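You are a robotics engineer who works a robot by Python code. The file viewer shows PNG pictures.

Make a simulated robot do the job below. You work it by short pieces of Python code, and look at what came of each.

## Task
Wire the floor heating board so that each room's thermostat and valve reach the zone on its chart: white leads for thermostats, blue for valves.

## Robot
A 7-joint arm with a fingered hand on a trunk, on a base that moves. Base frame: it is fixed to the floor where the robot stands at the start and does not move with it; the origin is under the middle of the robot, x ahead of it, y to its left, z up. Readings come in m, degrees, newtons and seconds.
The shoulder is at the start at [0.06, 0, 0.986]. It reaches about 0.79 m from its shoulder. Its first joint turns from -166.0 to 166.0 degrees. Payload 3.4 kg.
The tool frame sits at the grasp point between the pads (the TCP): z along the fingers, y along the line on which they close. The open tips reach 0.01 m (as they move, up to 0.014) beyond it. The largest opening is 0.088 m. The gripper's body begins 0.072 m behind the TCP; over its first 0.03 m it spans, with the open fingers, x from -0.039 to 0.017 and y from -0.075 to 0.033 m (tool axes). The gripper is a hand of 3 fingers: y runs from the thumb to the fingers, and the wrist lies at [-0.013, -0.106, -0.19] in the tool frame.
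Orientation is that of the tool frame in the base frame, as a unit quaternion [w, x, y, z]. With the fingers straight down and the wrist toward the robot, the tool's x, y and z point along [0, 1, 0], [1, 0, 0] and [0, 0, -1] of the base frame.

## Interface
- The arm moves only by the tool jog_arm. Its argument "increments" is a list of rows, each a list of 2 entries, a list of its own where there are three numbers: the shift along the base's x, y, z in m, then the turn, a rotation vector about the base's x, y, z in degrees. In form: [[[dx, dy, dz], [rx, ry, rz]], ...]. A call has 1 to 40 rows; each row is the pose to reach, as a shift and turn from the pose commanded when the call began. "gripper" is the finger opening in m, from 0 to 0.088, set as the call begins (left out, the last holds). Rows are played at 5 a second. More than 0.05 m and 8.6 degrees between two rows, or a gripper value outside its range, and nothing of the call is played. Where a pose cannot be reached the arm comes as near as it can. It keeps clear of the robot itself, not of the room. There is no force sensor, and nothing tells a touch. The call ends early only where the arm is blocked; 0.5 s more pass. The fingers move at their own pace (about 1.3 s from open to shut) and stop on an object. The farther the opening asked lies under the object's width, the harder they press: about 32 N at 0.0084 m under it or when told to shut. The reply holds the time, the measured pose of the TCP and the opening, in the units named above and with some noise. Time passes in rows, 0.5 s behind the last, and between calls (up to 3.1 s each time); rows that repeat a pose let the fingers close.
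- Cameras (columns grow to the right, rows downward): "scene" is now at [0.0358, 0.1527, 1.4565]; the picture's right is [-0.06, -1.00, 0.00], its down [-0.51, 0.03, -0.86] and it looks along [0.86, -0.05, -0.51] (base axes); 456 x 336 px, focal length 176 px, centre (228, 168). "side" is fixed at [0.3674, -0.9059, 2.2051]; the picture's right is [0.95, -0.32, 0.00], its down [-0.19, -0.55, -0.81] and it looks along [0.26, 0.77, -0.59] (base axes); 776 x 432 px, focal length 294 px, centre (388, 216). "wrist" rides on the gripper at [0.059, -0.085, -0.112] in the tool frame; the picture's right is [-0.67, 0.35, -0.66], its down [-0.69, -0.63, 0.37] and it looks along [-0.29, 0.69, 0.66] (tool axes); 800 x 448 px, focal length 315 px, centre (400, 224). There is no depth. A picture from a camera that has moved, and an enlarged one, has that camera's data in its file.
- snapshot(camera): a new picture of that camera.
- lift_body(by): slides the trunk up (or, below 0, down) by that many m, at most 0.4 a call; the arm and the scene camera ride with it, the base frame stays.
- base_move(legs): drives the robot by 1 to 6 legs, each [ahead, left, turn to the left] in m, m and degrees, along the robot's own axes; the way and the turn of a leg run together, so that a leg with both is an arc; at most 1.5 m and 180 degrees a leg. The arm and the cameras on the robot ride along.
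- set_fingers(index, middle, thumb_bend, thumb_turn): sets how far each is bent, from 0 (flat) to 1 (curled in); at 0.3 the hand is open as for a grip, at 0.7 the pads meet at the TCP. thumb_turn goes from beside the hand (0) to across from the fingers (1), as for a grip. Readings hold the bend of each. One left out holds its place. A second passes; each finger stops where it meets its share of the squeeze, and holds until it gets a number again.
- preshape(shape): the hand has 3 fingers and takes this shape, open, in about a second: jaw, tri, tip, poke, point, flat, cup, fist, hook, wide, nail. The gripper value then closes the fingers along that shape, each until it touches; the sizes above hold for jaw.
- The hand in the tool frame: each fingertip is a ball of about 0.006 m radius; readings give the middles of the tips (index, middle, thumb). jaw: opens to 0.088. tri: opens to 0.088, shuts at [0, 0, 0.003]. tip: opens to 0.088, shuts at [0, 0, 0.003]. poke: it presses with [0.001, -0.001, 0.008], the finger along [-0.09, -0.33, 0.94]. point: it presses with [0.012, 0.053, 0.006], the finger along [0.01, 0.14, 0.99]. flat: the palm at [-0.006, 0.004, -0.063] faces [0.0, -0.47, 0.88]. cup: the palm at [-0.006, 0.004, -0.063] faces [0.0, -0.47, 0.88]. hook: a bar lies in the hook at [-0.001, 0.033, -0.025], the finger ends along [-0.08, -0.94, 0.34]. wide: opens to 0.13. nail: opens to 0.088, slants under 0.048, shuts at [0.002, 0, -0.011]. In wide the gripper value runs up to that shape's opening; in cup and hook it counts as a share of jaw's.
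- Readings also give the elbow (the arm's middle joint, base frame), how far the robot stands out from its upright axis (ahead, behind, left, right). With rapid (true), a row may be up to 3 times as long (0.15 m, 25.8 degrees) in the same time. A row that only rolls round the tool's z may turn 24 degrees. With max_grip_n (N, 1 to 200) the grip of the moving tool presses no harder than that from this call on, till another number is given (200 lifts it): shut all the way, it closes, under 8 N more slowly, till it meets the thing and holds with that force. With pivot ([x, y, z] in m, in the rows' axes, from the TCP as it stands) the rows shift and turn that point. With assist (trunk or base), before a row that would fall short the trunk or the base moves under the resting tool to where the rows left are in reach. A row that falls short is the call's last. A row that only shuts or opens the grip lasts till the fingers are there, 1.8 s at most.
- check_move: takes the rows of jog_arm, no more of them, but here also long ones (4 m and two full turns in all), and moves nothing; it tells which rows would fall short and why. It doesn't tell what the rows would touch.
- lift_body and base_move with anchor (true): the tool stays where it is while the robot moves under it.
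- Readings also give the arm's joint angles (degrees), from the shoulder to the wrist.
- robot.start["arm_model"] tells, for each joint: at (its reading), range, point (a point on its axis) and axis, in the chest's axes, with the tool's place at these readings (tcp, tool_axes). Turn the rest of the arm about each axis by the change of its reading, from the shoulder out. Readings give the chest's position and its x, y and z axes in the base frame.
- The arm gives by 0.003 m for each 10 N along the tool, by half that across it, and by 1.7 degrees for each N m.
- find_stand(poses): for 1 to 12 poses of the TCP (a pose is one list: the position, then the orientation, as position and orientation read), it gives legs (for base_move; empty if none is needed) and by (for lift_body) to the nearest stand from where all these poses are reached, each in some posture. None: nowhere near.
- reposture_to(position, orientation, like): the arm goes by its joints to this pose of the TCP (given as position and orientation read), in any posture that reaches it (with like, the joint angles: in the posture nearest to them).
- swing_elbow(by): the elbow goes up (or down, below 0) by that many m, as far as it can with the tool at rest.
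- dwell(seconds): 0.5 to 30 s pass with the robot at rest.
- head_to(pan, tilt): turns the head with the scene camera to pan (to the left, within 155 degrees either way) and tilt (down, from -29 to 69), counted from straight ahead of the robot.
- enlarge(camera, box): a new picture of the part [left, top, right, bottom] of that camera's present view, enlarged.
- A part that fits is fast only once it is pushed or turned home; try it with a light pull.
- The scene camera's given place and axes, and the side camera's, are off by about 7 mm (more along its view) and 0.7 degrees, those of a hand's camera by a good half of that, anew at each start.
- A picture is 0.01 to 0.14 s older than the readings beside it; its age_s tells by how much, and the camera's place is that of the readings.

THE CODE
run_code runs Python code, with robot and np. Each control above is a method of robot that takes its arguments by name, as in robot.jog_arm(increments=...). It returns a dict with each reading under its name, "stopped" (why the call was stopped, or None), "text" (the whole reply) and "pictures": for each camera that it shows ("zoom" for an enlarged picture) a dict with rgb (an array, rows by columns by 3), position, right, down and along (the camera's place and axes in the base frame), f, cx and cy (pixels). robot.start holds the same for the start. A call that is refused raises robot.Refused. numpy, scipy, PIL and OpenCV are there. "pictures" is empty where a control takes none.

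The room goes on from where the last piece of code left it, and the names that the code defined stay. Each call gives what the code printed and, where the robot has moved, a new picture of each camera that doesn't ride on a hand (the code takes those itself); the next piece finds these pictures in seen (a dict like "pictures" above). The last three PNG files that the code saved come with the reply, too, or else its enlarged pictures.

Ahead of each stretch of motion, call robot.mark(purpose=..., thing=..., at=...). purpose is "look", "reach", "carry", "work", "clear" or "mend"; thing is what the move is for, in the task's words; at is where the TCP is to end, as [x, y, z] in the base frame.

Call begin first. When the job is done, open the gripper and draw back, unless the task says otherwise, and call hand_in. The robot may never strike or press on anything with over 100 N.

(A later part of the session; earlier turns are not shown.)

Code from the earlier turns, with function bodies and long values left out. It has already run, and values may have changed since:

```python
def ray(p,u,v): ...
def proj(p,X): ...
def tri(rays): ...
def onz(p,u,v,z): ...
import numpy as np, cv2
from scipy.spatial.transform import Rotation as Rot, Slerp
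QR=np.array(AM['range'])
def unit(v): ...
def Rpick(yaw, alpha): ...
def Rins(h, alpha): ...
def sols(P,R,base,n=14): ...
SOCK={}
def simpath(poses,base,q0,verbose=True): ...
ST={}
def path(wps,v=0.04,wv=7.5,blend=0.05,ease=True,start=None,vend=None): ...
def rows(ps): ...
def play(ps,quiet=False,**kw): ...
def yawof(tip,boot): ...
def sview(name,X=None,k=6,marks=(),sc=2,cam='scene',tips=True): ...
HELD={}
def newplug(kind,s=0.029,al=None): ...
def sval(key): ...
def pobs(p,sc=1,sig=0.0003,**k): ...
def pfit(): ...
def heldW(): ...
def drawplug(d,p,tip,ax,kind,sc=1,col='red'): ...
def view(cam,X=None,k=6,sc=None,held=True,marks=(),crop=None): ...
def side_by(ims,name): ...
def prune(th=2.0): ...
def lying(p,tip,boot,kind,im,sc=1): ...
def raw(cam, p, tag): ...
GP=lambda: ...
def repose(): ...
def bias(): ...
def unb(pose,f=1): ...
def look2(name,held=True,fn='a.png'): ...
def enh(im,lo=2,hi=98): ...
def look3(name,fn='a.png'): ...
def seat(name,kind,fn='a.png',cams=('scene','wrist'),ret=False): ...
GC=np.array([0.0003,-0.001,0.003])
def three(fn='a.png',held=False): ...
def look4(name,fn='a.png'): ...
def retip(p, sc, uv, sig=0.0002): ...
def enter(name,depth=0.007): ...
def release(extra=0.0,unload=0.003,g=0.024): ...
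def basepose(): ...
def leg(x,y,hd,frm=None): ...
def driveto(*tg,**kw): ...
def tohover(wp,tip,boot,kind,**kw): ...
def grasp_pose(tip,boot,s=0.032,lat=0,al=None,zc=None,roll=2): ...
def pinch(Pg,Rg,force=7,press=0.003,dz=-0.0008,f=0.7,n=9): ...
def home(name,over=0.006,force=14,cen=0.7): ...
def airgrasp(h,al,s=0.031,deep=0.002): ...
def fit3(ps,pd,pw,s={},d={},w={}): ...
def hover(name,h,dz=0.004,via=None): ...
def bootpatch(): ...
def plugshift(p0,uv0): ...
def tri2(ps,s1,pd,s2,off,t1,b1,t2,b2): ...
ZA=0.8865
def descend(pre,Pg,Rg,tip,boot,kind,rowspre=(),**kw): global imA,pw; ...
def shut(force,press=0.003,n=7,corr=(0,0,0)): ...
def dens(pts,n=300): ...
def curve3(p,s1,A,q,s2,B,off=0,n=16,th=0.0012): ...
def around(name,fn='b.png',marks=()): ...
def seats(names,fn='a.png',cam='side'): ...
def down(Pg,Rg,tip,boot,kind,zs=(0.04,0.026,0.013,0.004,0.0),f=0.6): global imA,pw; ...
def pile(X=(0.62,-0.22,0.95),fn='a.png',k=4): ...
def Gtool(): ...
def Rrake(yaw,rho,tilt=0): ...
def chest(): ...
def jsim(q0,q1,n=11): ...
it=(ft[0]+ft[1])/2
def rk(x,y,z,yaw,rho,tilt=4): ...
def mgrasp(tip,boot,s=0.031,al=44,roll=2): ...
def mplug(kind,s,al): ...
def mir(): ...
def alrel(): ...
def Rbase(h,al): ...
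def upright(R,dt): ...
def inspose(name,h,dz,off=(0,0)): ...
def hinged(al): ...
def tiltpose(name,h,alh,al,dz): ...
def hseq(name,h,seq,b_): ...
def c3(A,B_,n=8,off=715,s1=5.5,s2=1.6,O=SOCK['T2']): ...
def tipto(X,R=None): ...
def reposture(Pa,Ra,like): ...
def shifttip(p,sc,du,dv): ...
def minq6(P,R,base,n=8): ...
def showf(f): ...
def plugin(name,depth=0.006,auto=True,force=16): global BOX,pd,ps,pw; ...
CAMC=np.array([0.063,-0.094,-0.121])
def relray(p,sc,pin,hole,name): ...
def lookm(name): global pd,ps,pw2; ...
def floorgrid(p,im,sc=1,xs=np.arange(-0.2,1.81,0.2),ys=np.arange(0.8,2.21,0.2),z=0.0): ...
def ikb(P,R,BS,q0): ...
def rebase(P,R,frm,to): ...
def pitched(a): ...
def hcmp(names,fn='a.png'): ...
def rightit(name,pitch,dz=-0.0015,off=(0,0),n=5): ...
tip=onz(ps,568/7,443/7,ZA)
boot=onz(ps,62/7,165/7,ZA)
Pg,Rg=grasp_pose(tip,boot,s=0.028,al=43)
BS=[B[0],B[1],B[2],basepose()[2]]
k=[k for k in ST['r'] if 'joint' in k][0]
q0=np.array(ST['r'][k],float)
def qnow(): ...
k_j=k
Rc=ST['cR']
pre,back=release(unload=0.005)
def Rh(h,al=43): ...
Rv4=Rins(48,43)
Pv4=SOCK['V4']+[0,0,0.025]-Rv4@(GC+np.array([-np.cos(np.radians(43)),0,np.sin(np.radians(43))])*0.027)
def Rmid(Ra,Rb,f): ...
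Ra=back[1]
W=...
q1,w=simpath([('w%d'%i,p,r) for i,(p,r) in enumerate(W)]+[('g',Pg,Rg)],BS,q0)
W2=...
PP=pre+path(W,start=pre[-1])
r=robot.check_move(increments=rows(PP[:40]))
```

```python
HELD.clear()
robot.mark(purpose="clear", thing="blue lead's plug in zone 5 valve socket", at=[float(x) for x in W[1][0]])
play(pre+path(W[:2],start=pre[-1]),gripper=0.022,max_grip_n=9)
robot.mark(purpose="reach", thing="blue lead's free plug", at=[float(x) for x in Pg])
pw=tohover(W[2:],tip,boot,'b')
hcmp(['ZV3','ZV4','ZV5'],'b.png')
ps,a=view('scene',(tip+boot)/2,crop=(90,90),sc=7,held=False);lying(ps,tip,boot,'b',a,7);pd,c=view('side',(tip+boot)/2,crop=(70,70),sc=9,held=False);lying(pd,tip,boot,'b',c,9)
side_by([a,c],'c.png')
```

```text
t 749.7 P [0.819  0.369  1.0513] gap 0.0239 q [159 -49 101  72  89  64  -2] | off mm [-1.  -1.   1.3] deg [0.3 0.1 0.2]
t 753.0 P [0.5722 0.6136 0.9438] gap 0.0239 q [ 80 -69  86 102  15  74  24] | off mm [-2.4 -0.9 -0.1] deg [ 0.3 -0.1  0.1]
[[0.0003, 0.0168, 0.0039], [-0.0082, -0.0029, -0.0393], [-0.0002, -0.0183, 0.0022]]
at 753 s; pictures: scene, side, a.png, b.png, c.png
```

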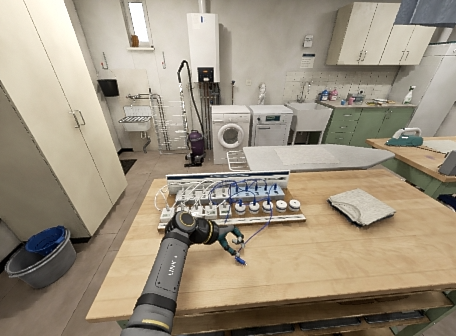

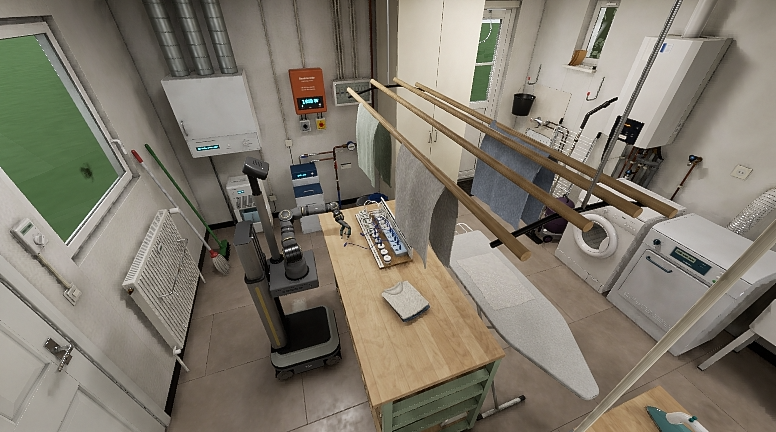

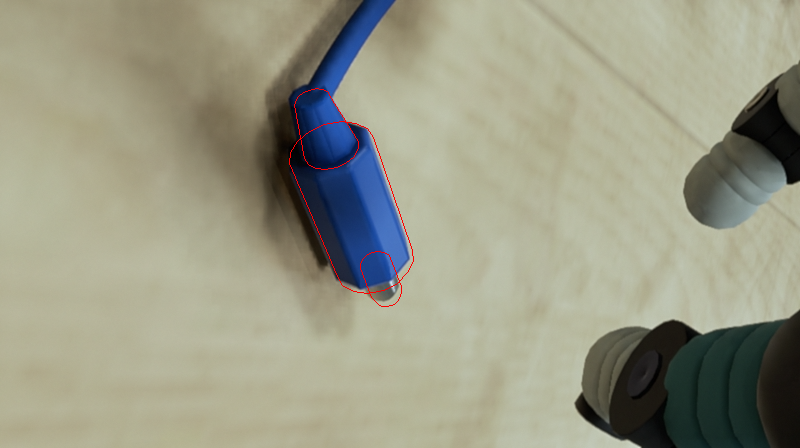

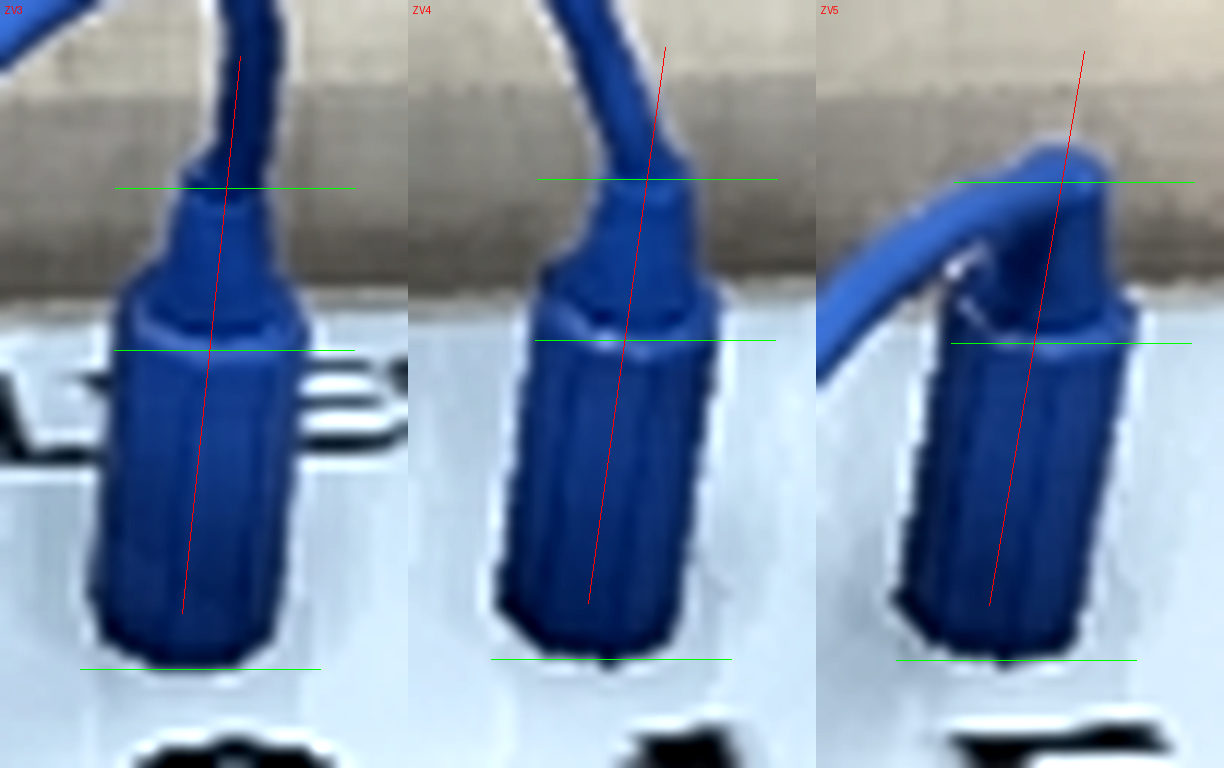

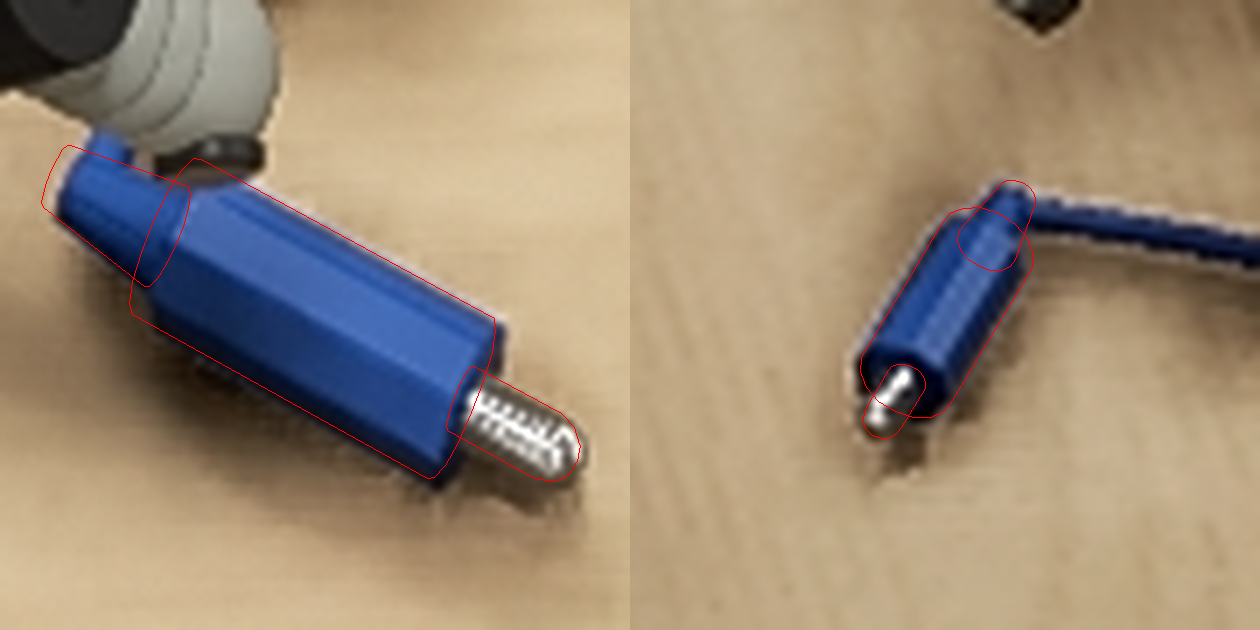

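```python
d_=unit(tip-boot);tip=tip+d_*0.0007;boot=boot+d_*0.0012
Pg,Rg=grasp_pose(tip,boot,s=0.027,al=43)
e=down(Pg,Rg,tip,boot,'b')
```

```text
t 754.6 P [0.575  0.6145 0.8884] gap 0.0240 q [ 82 -68  97 105  12  68  34] | off mm [-0.1  0.8  0.6] deg [ 0.2 -0.2  0. ]
[0.5876 0.603  0.8859] [0.5588 0.6225 0.8876] err [ 1.4  1.4 -0.6]
at 755 s; pictures: scene, side, a.png
```

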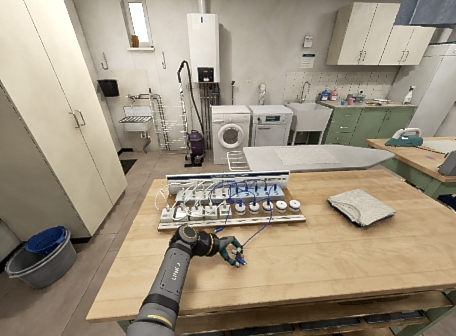

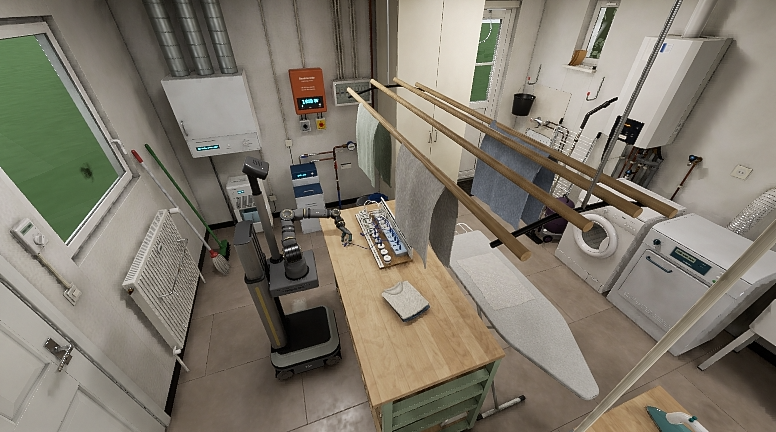

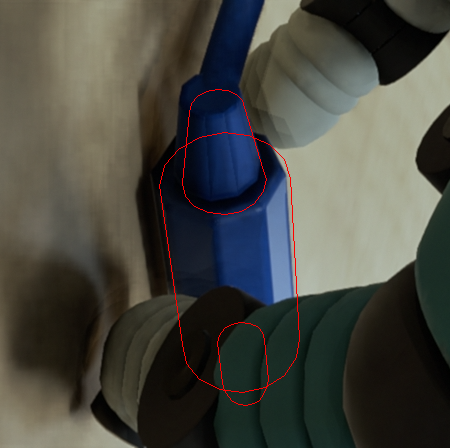

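```python
ok=shut(9,corr=(-0.001,-0.001,0));print(ok)
```

```text
t 756.5 P [0.5741 0.6125 0.8882] gap 0.0082 q [ 82 -68  97 105  12  68  34] | off mm [ 0.1 -0.2  3.4] deg [-0.2 -0.4  0.1]
[[-0.0002, 0.0114, 0.0045], [-0.0071, -0.0024, -0.0446], [-0.002, -0.0085, 0.0013]] [0.5818 0.6034 0.8855] [0.5658 0.6153 0.8882] gap 0.0202
True
at 756 s; pictures: scene, side, a.png
```

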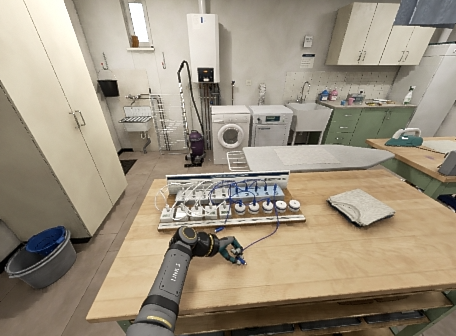

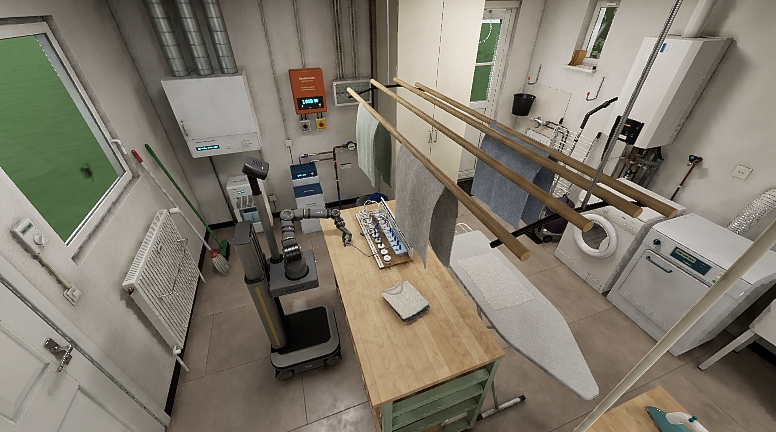

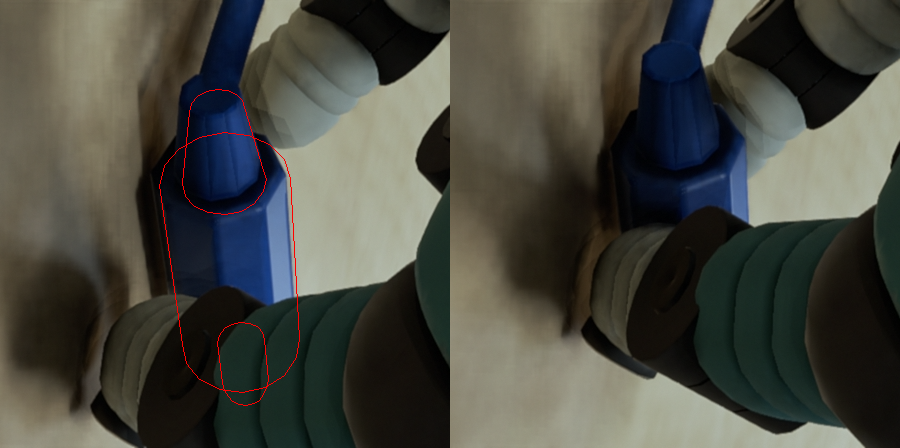

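```python
newplug('b',0.027,43)
ps,pd=pile(np.array([0.74,0.47,0.92]),'c.png',5)
```

```text
at 756 s; pictures: c.png
```

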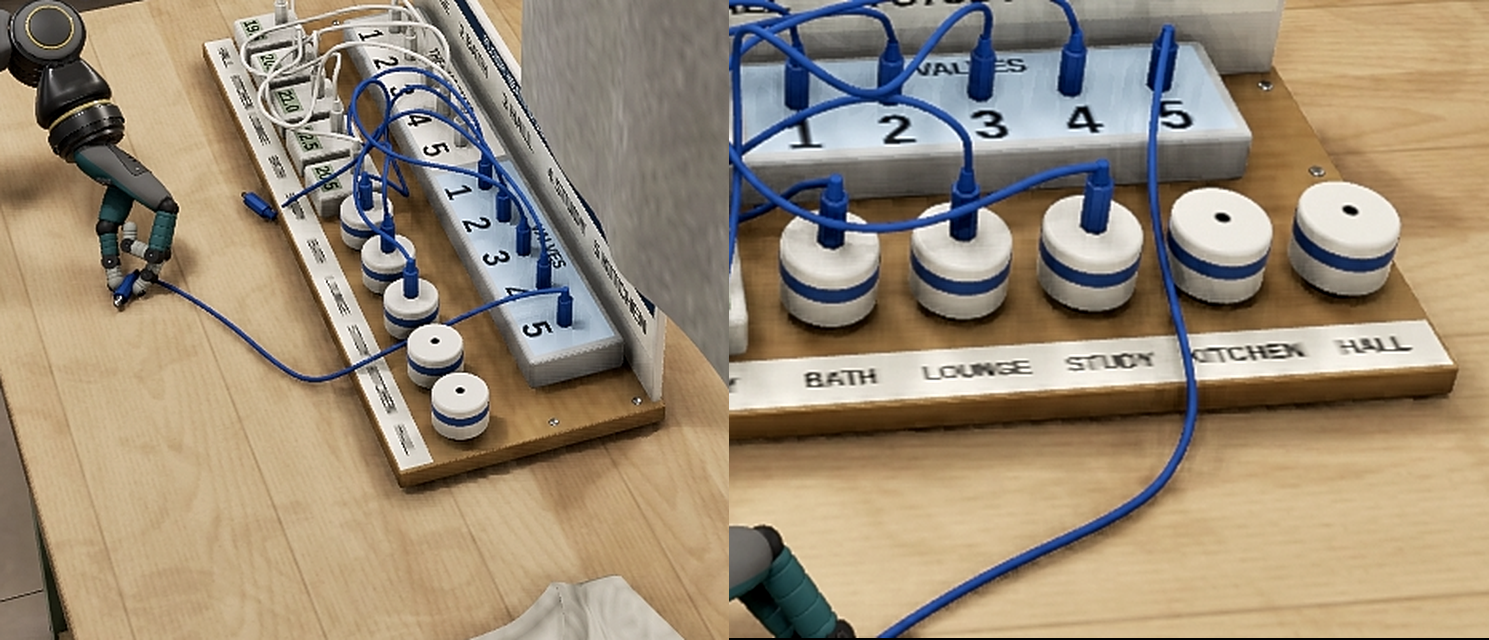

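```python
P1,R1=inspose('V4',48,0.025);Rc=ST['cR'].copy();Pc=ST['cP'].copy()
W2=[(Pc+[0,0,0.06],Rc),(np.array([0.565,0.50,0.985]),Rmid(Rc,R1,0.35)),(np.array([0.62,0.40,1.0]),Rmid(Rc,R1,0.75)),(np.array([0.72,0.385,1.012]),R1),(P1+[-0.008,-0.003,0.012],R1),(P1,R1)]
q2,w=simpath([('w%d'%i,p,r) for i,(p,r) in enumerate(W2)],BS,qnow())
print(P1);PP=path(W2,v=0.03);print(len(PP));r=robot.check_move(increments=rows(PP[:40]));print(r['text'])
```

```text
w0         [ 80 -60  92 102   5  73  32] err 0.000 elbow [0.24 0.75 1.11]
  w1         [ 61 -42  57 128   7  47  28] err 0.000 elbow [0.19 0.67 1.19]
  w2         [ 45 -16  17 127  34  28  -3] err 0.000 elbow [0.22 0.56 1.25]
  w3         [ 38   5  10 112  69  27 -25] err 0.000 elbow [0.29 0.49 1.24]
  w4         [ 33  13  12 104  63  21 -17] err 0.000 elbow [0.32 0.47 1.23]
  w5         [ 33  15  13 103  66  19 -20] err 0.000 elbow [0.33 0.47 1.23]
[0.7776 0.4097 0.9933]
18
every row is in reach
fingertips at the last pose, as now bent (base frame): [[0.787, 0.404, 0.99], [0.75, 0.382, 1.019], [0.771, 0.415, 0.991]]
at 756 s; pictures: scene, side
```

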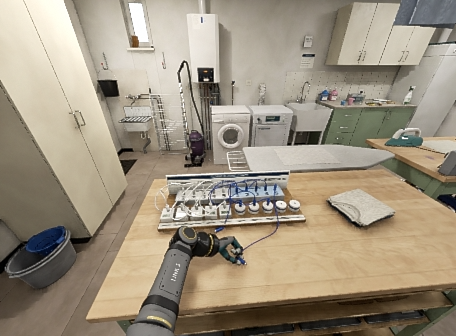

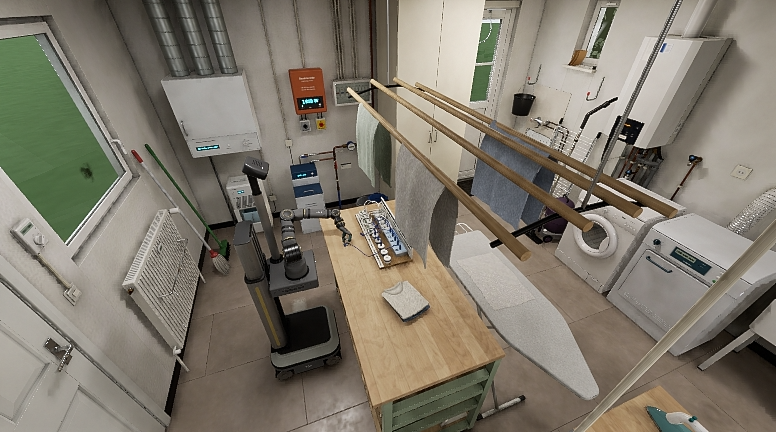

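```python
robot.mark(purpose="carry", thing="blue lead's plug to the kitchen valve", at=[float(x) for x in P1])
play(PP);print(ST['r']['fingertips'])
pile(np.array([0.74,0.45,0.92]),'c.png',5)
ps,pd,pw=three(held=True)
```

```text
t 761.0 P [0.7753 0.4096 0.9934] gap 0.0083 q [ 49  17  32 103  55  16 -13] | off mm [-2.3 -0.1  0.1] deg [-0.1  0.1  0. ]
[[0.0012, 0.0099, 0.0032], [-0.0072, -0.0022, -0.0473], [-0.0011, -0.0111, 0.0019]]
at 761 s; pictures: scene, side, c.png, a.png
```

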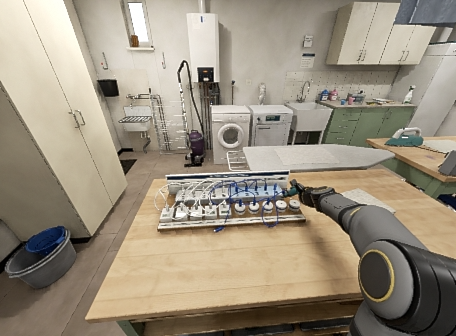

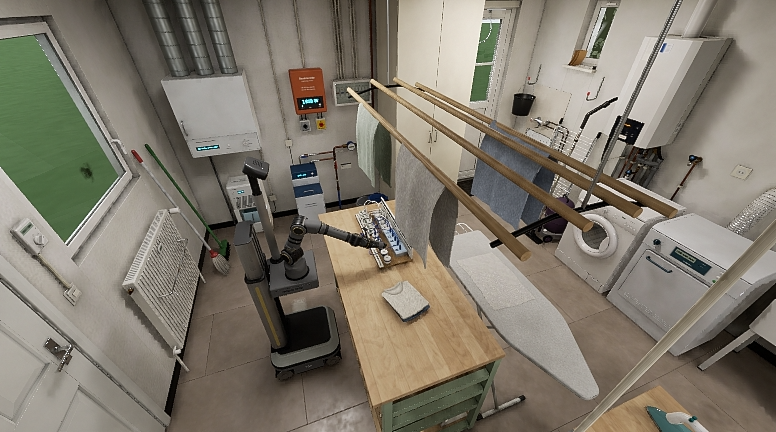

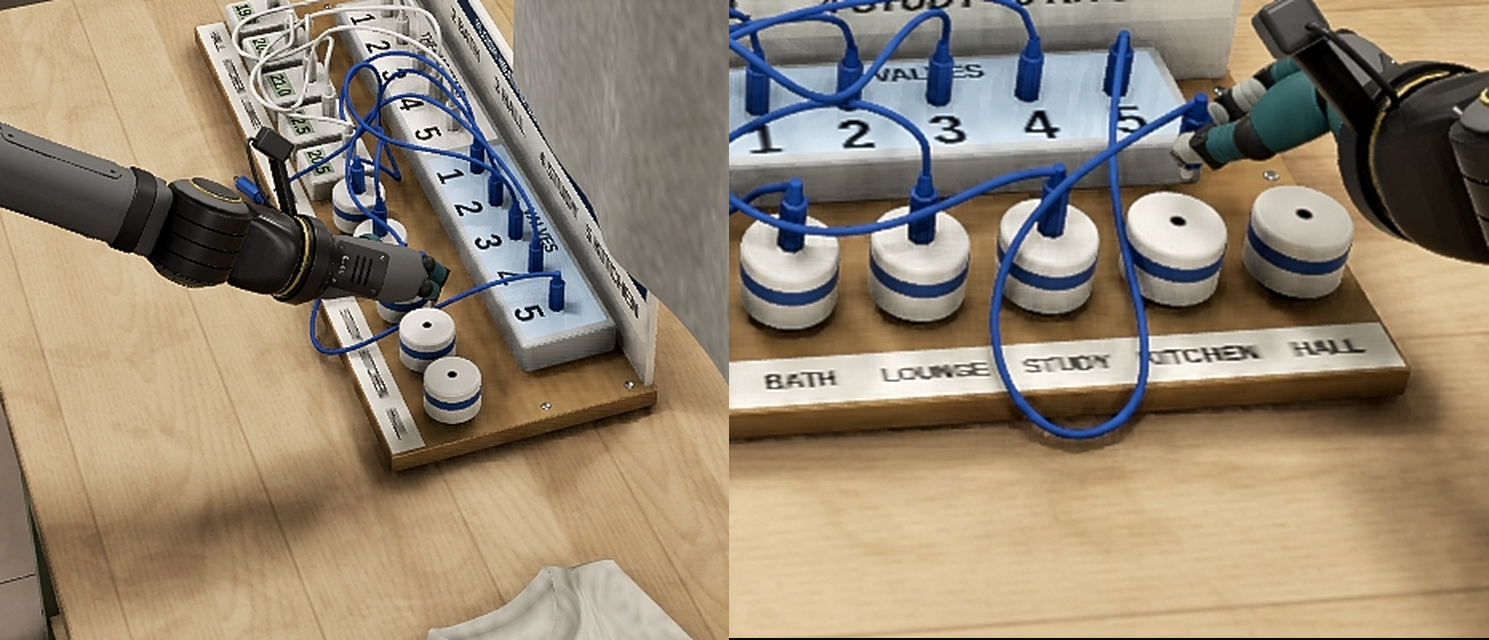

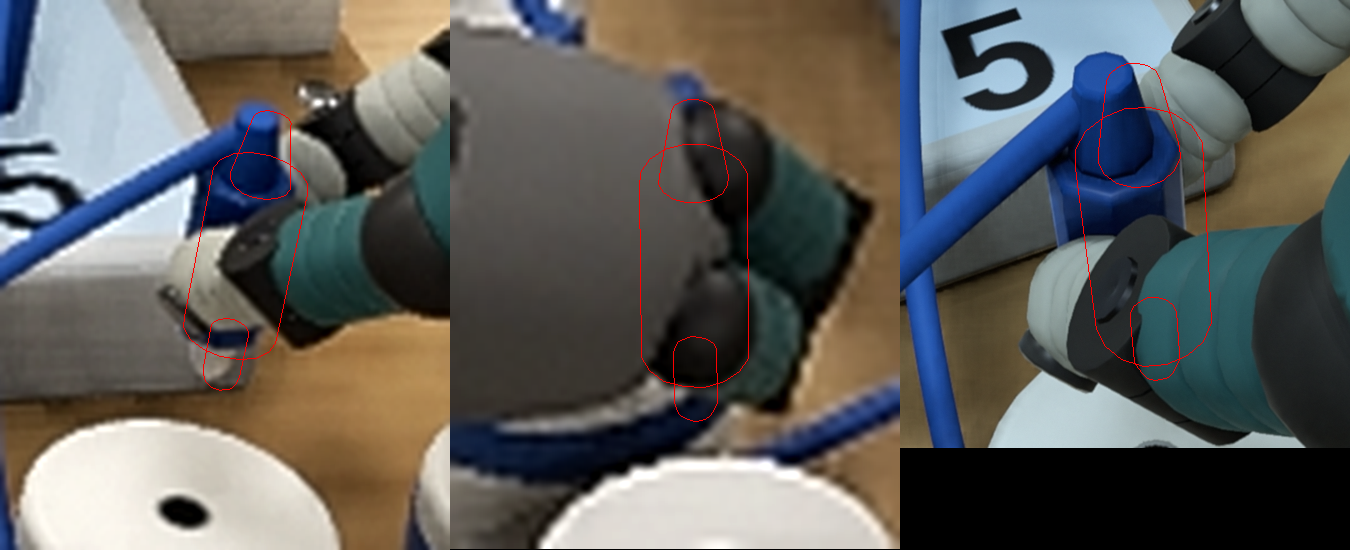

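```python
ps,pd,pw=three()
fit3(ps,pd,pw,dict(tip=(212,371),boot=(258,112)),dict(boot=(234,83)),dict(boot=(205,72),rear=(217,155)))
print(alrel())
ps,pd,pw=three(held=True)
```

```text
tip(tool) mm [-18.3   0.8  20.5] sd [0.3 0.6 0.4] side 1.8 pitch 0.5 deg s 25.7 res [-0.1  0.4 -0.2 -0.4 -0.7  0.3  0.3  0.9 -0.1 -1.2  0.7 -0.4 -0.4  0.4  0. ]
(array([0.7774, 0.4109, 0.9661]), array([ 0.0152, -0.0304, -0.9994]))
42.45511916834533
at 761 s; pictures: a.png
```

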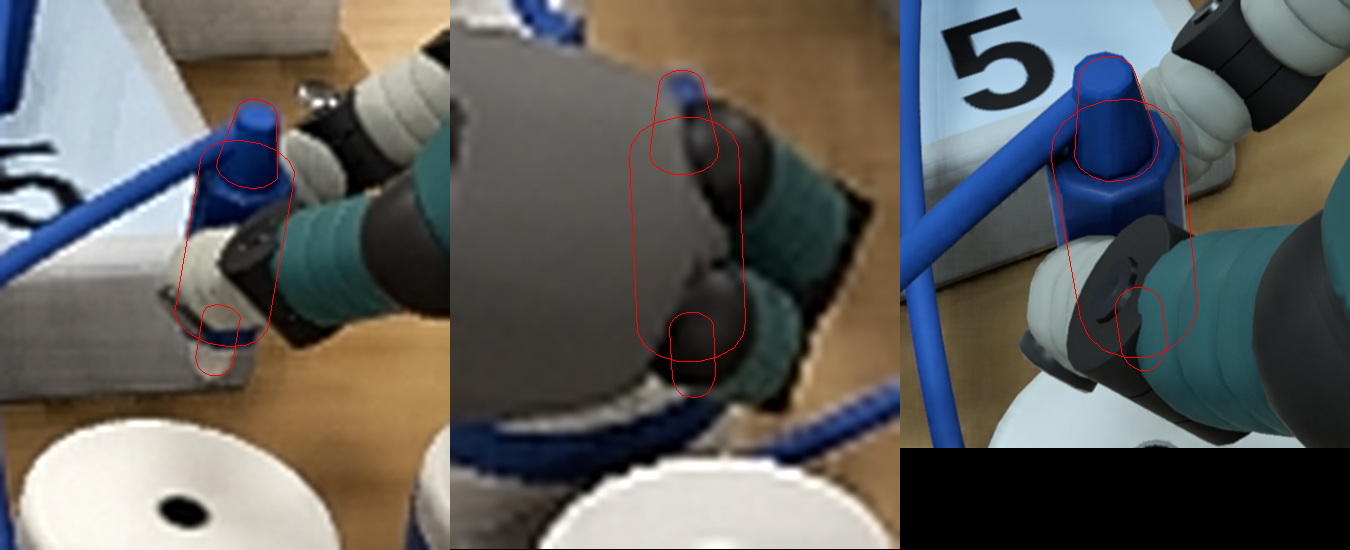

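```python
hover('V4',48)
ps,pd,pw=look4('V4')
print(np.array(proj(ps,SOCK['V4']))*11, np.array(proj(ps,heldW()[0]))*11)
```

```text
t 762.2 P [0.7788 0.4072 0.9672] gap 0.0090 q [ 52  21  34 103  59  14 -18] | off mm [-1.  -0.5 -1.7] deg [ 0.1 -0.2  0. ]
[[0.0012, 0.0099, 0.0032], [-0.007, -0.0033, -0.0466], [-0.0011, -0.0111, 0.0019]]
tip-hole mm [ 1.  -0.4  1.3] axis [ 0.0027  0.0018 -1.    ]
[193.6135 321.287 ] [198.2038 294.9894]
at 762 s; pictures: scene, side, a.png
```

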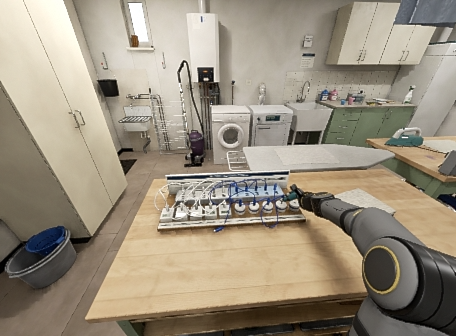

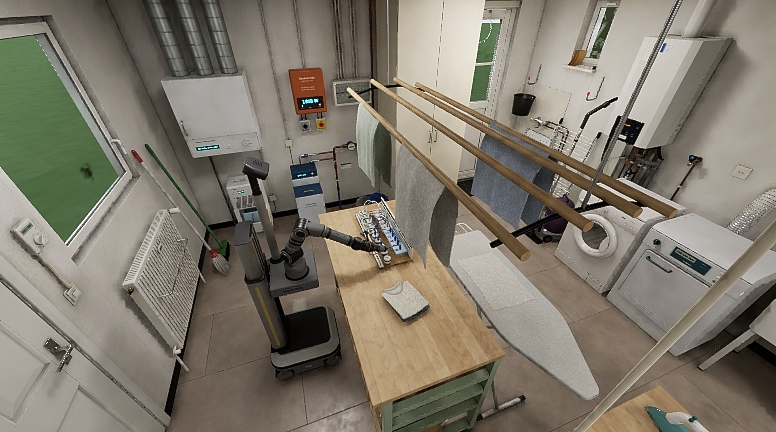

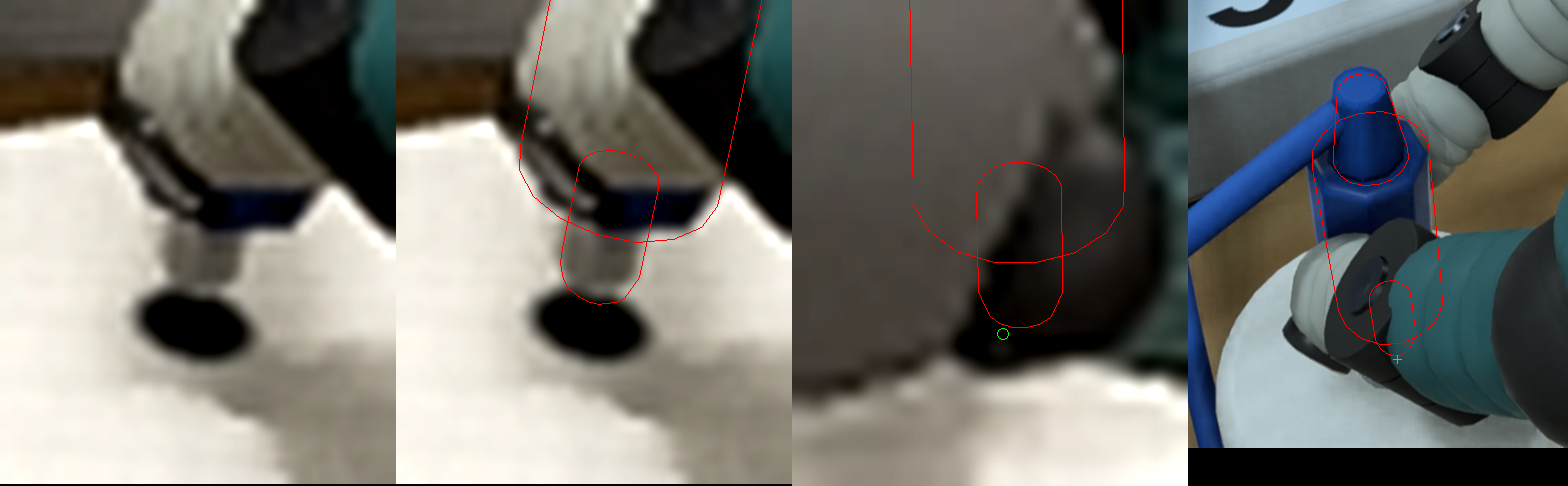

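```python
shifttip(ps,11,-5,-10)
ok=plugin('V4',depth=0.005,force=15);print(ok)
if ok: hcmp(['V2','V3','V4'],'b.png')
```

```text
retip [0.5 0.2 0.4]
shift [-1.5  0.2 -1.8]
t 764.0 P [0.776  0.407  0.9621] gap 0.0070 q [ 55  22  38 104  60  13 -21] | off mm [-2.2 -0.9  1. ] deg [ 0.2 -0.2 -0. ]
[[0.0012, 0.0099, 0.0032], [-0.007, -0.0033, -0.0466], [-0.0007, -0.0111, 0.0027]] [-1.2 -0.4 -3.4]
plug shift mm [-0.6  0.2] score 0.85 depth -3.4
t 765.6 P [0.7749 0.4052 0.9514] gap 0.0070 q [ 57  24  41 105  62  11 -25] | off mm [-4.3 -3.   3. ] deg [ 0.3 -0.4 -0.1]
[[0.0043, 0.0087, 0.003], [-0.0062, -0.0013, -0.0491], [0.0005, -0.0105, 0.002]] [ -2.3  -2.1 -14. ]
shift after (array([-2.5903, -1.3876]), 0.7454710602760315)
True
at 766 s; pictures: scene, side, a.png, b.png
```

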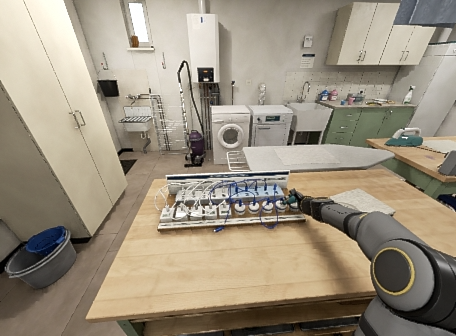

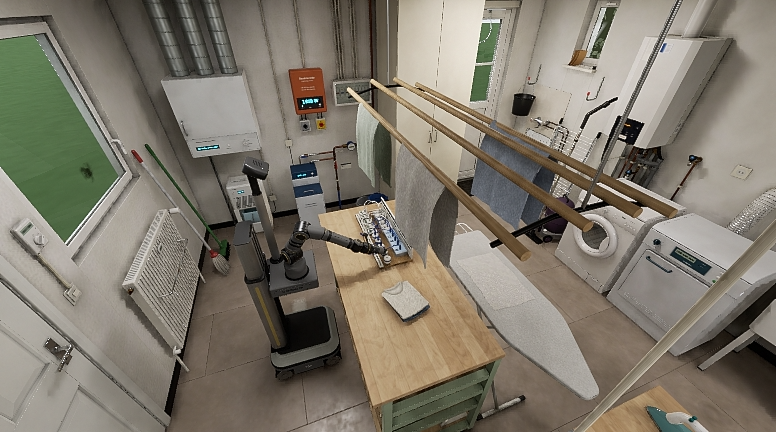

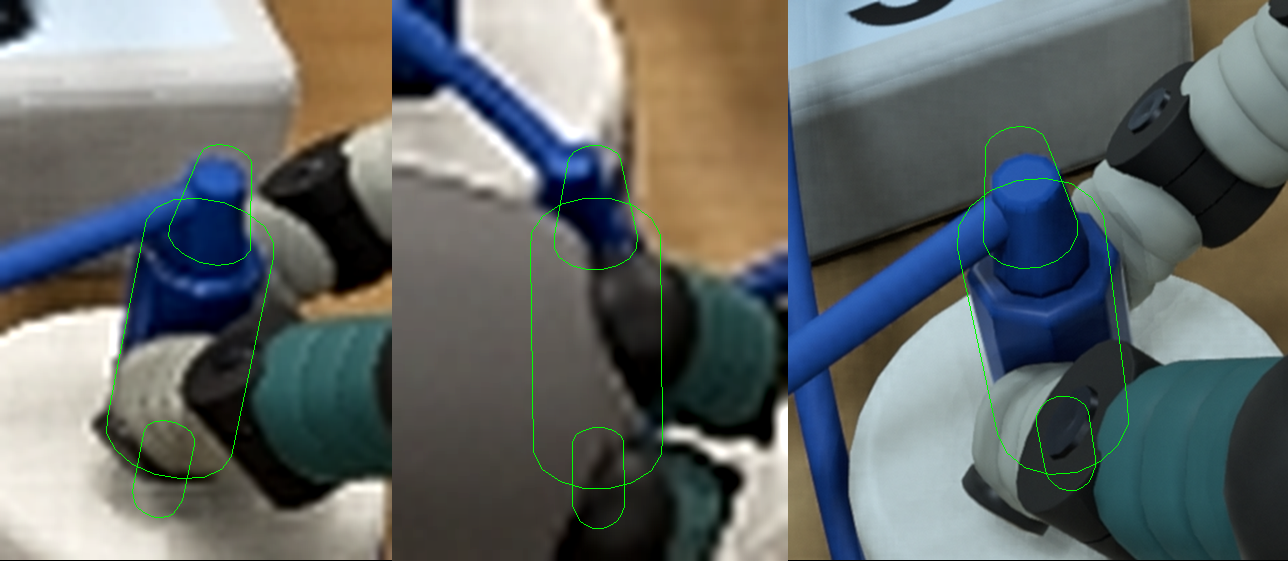

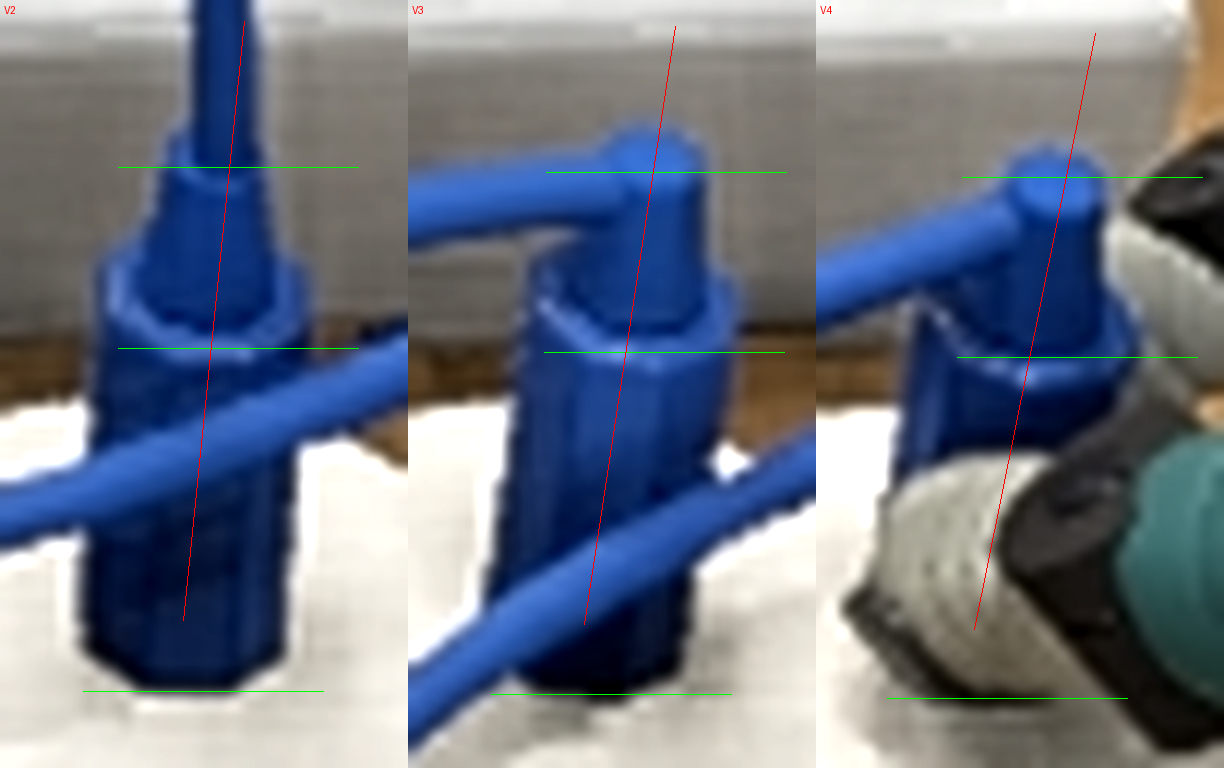

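```python
X=np.array([0.70,0.69,ZA])
ps,a=view('scene',X,crop=(110,90),sc=7,held=False);pd,c=view('side',X,crop=(80,70),sc=9,held=False)
side_by([a,c],'a.png');print(a.size,c.size)
pile(np.array([0.77,0.60,0.95]),'c.png',5)
```

```text
(770, 630) (720, 630)
at 766 s; pictures: a.png, c.png
```

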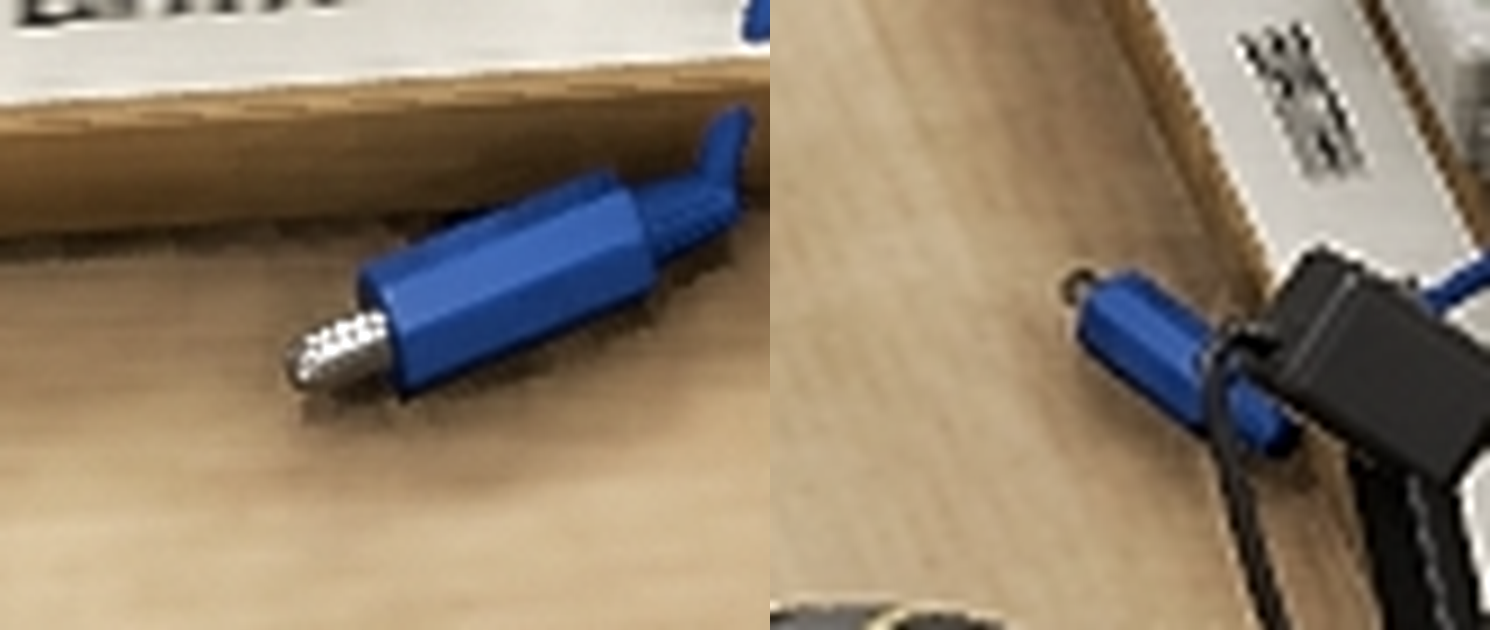

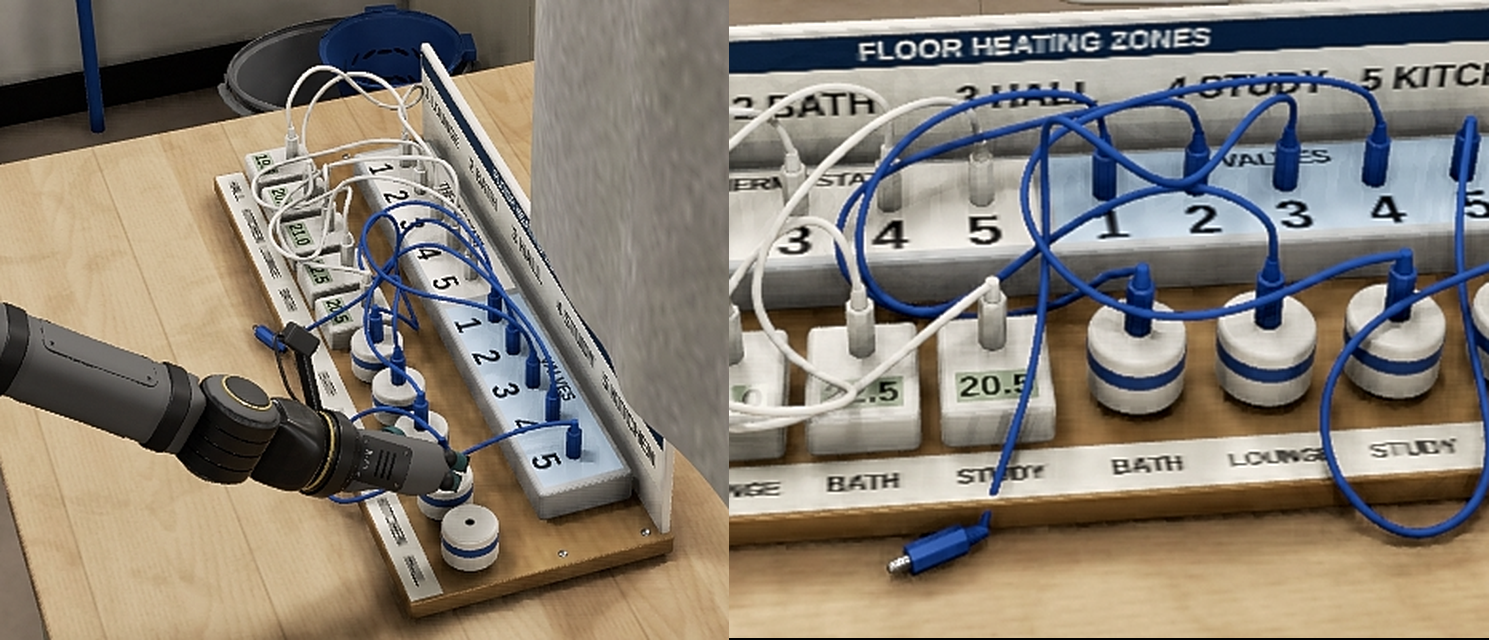

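```python
tip,boot=onz(ps,290/7,372/7,ZA),onz(ps,735/7,190/7,ZA);print(tip,boot,yawof(tip,boot),np.linalg.norm(tip-boot))
print('face bottom',onz(ps,0,240/7,0.8805),onz(ps,400/7,220/7,0.8805),'top',onz(ps,0,128/7,0.899),onz(ps,700/7,84/7,0.899))
X=np.array([0.775,0.63,0.965])
p1,a=view('scene',X,crop=(330,330),sc=2.4,held=False,k=6);p2,c=view('side',X,crop=(230,250),sc=3.2,held=False,k=6)
side_by([enh(a,0.5,99.8),enh(c,0.5,99.8)],'a.png');print(a.size,c.size)
print(it,np.round(Rrake(0,20,4),2))
```

```text
[0.6945 0.6995 0.8865] [0.7131 0.6572 0.8865] 113.74824213265768 0.04614336706316431
face bottom [0.7168 0.7275 0.8805] [0.7167 0.6893 0.8805] top [0.7139 0.7263 0.899 ] [0.7151 0.6604 0.899 ]
(792, 792) (736, 800)
[-0.0026  0.033   0.0037] [[ 0.04  0.94  0.34]
 [ 1.   -0.06  0.04]
 [ 0.06  0.34 -0.94]]
at 766 s; pictures: a.png
```

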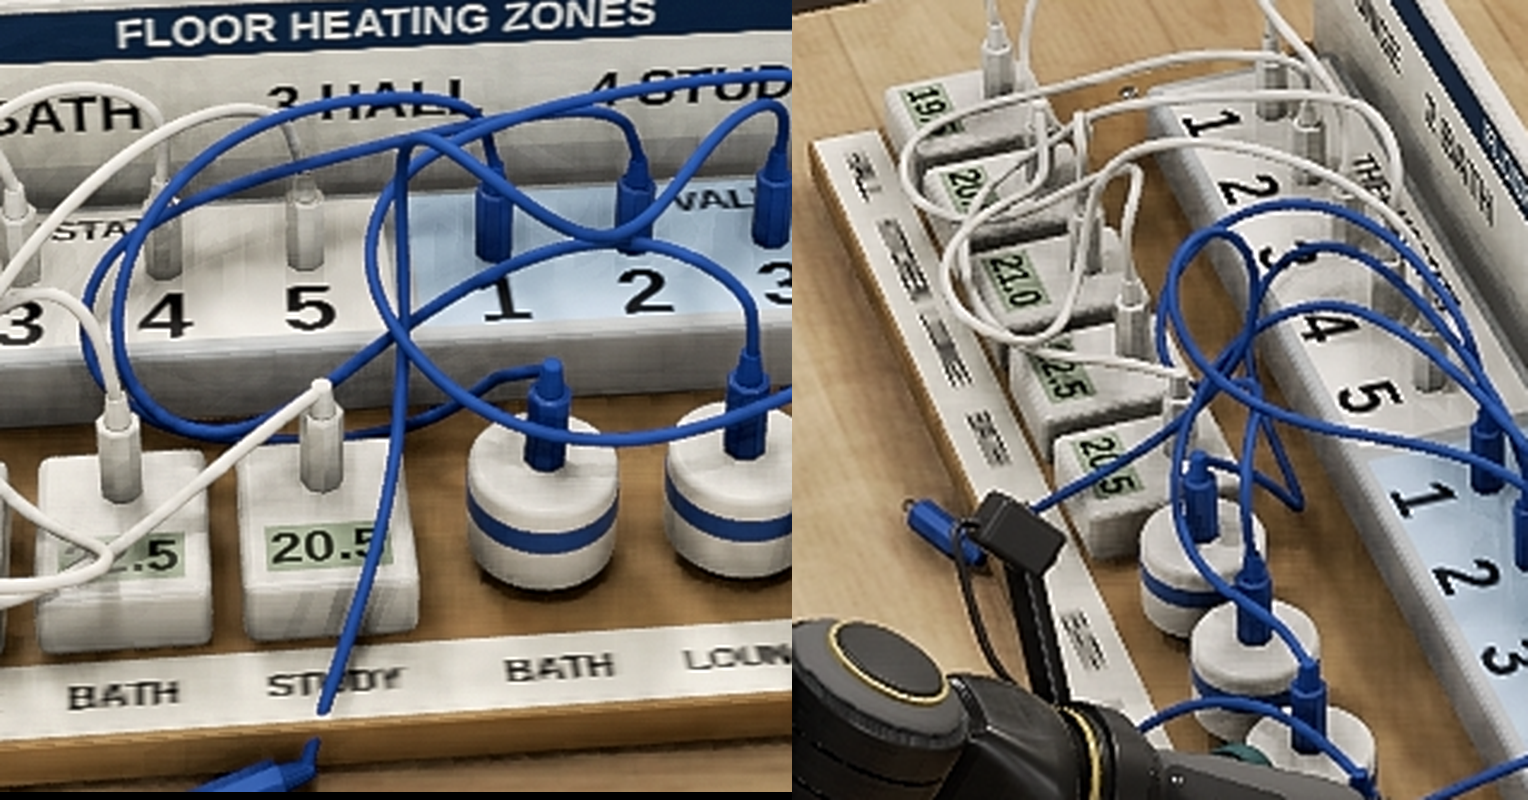

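```python
def curve3(pa,sa,A,pb,sb,Bp):
    Bp=np.array(Bp,float);t=np.linspace(0,len(Bp)-1,300);Bi=np.c_[np.interp(t,range(len(Bp)),Bp[:,0]),np.interp(t,range(len(Bp)),Bp[:,1])]
    out=[]
    for u,v in A:
        ra=ray(pa,u/sa,v/sa);c=[tri([ra,ray(pb,x/sb,y/sb)]) for x,y in Bi];i=int(np.argmin([k[1][0] for k in c]));out.append(c[i][0]);print((u,v),np.round(c[i][0],4),'err %.1f'%(c[i][1][0]*1e3),np.round(Bi[i]))
    return np.array(out)
CC=curve3(p1,2.4,[(323,710),(333,683),(345,648),(358,603),(371,558),(392,470),(403,400)],p2,3.2,[(990-792,530),(1037-792,502),(1100-792,468),(1140-792,446),(1170-792,425),(1210-792,390),(1245-792,350)])
X=CC[2]
ps,a=view('scene',X,crop=(110,130),sc=6,held=False,marks=list(CC));pd,c=view('side',X,crop=(90,90),sc=8,held=False,marks=list(CC))
side_by([a,c],'a.png')
print(SOCK['T5'],SOCK['V1'])
```

```text
(323, 710) [0.7173 0.6545 0.9039] err 0.0 [203. 527.]
(333, 683) [0.722  0.6515 0.909 ] err 0.0 [217. 519.]
(345, 648) [0.7284 0.6477 0.9155] err 0.1 [236. 508.]
(358, 603) [0.7376 0.6436 0.9232] err 0.0 [263. 492.]
(371, 558) [0.7471 0.6394 0.9308] err 0.1 [291. 477.]
(392, 470) [0.7664 0.6321 0.9455] err 0.0 [347. 447.]
(403, 400) [0.7809 0.628  0.9587] err 0.1 [388. 416.]
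[0.7872 0.6511 0.9244] [0.7764 0.5868 0.9385]
at 766 s; pictures: a.png
```

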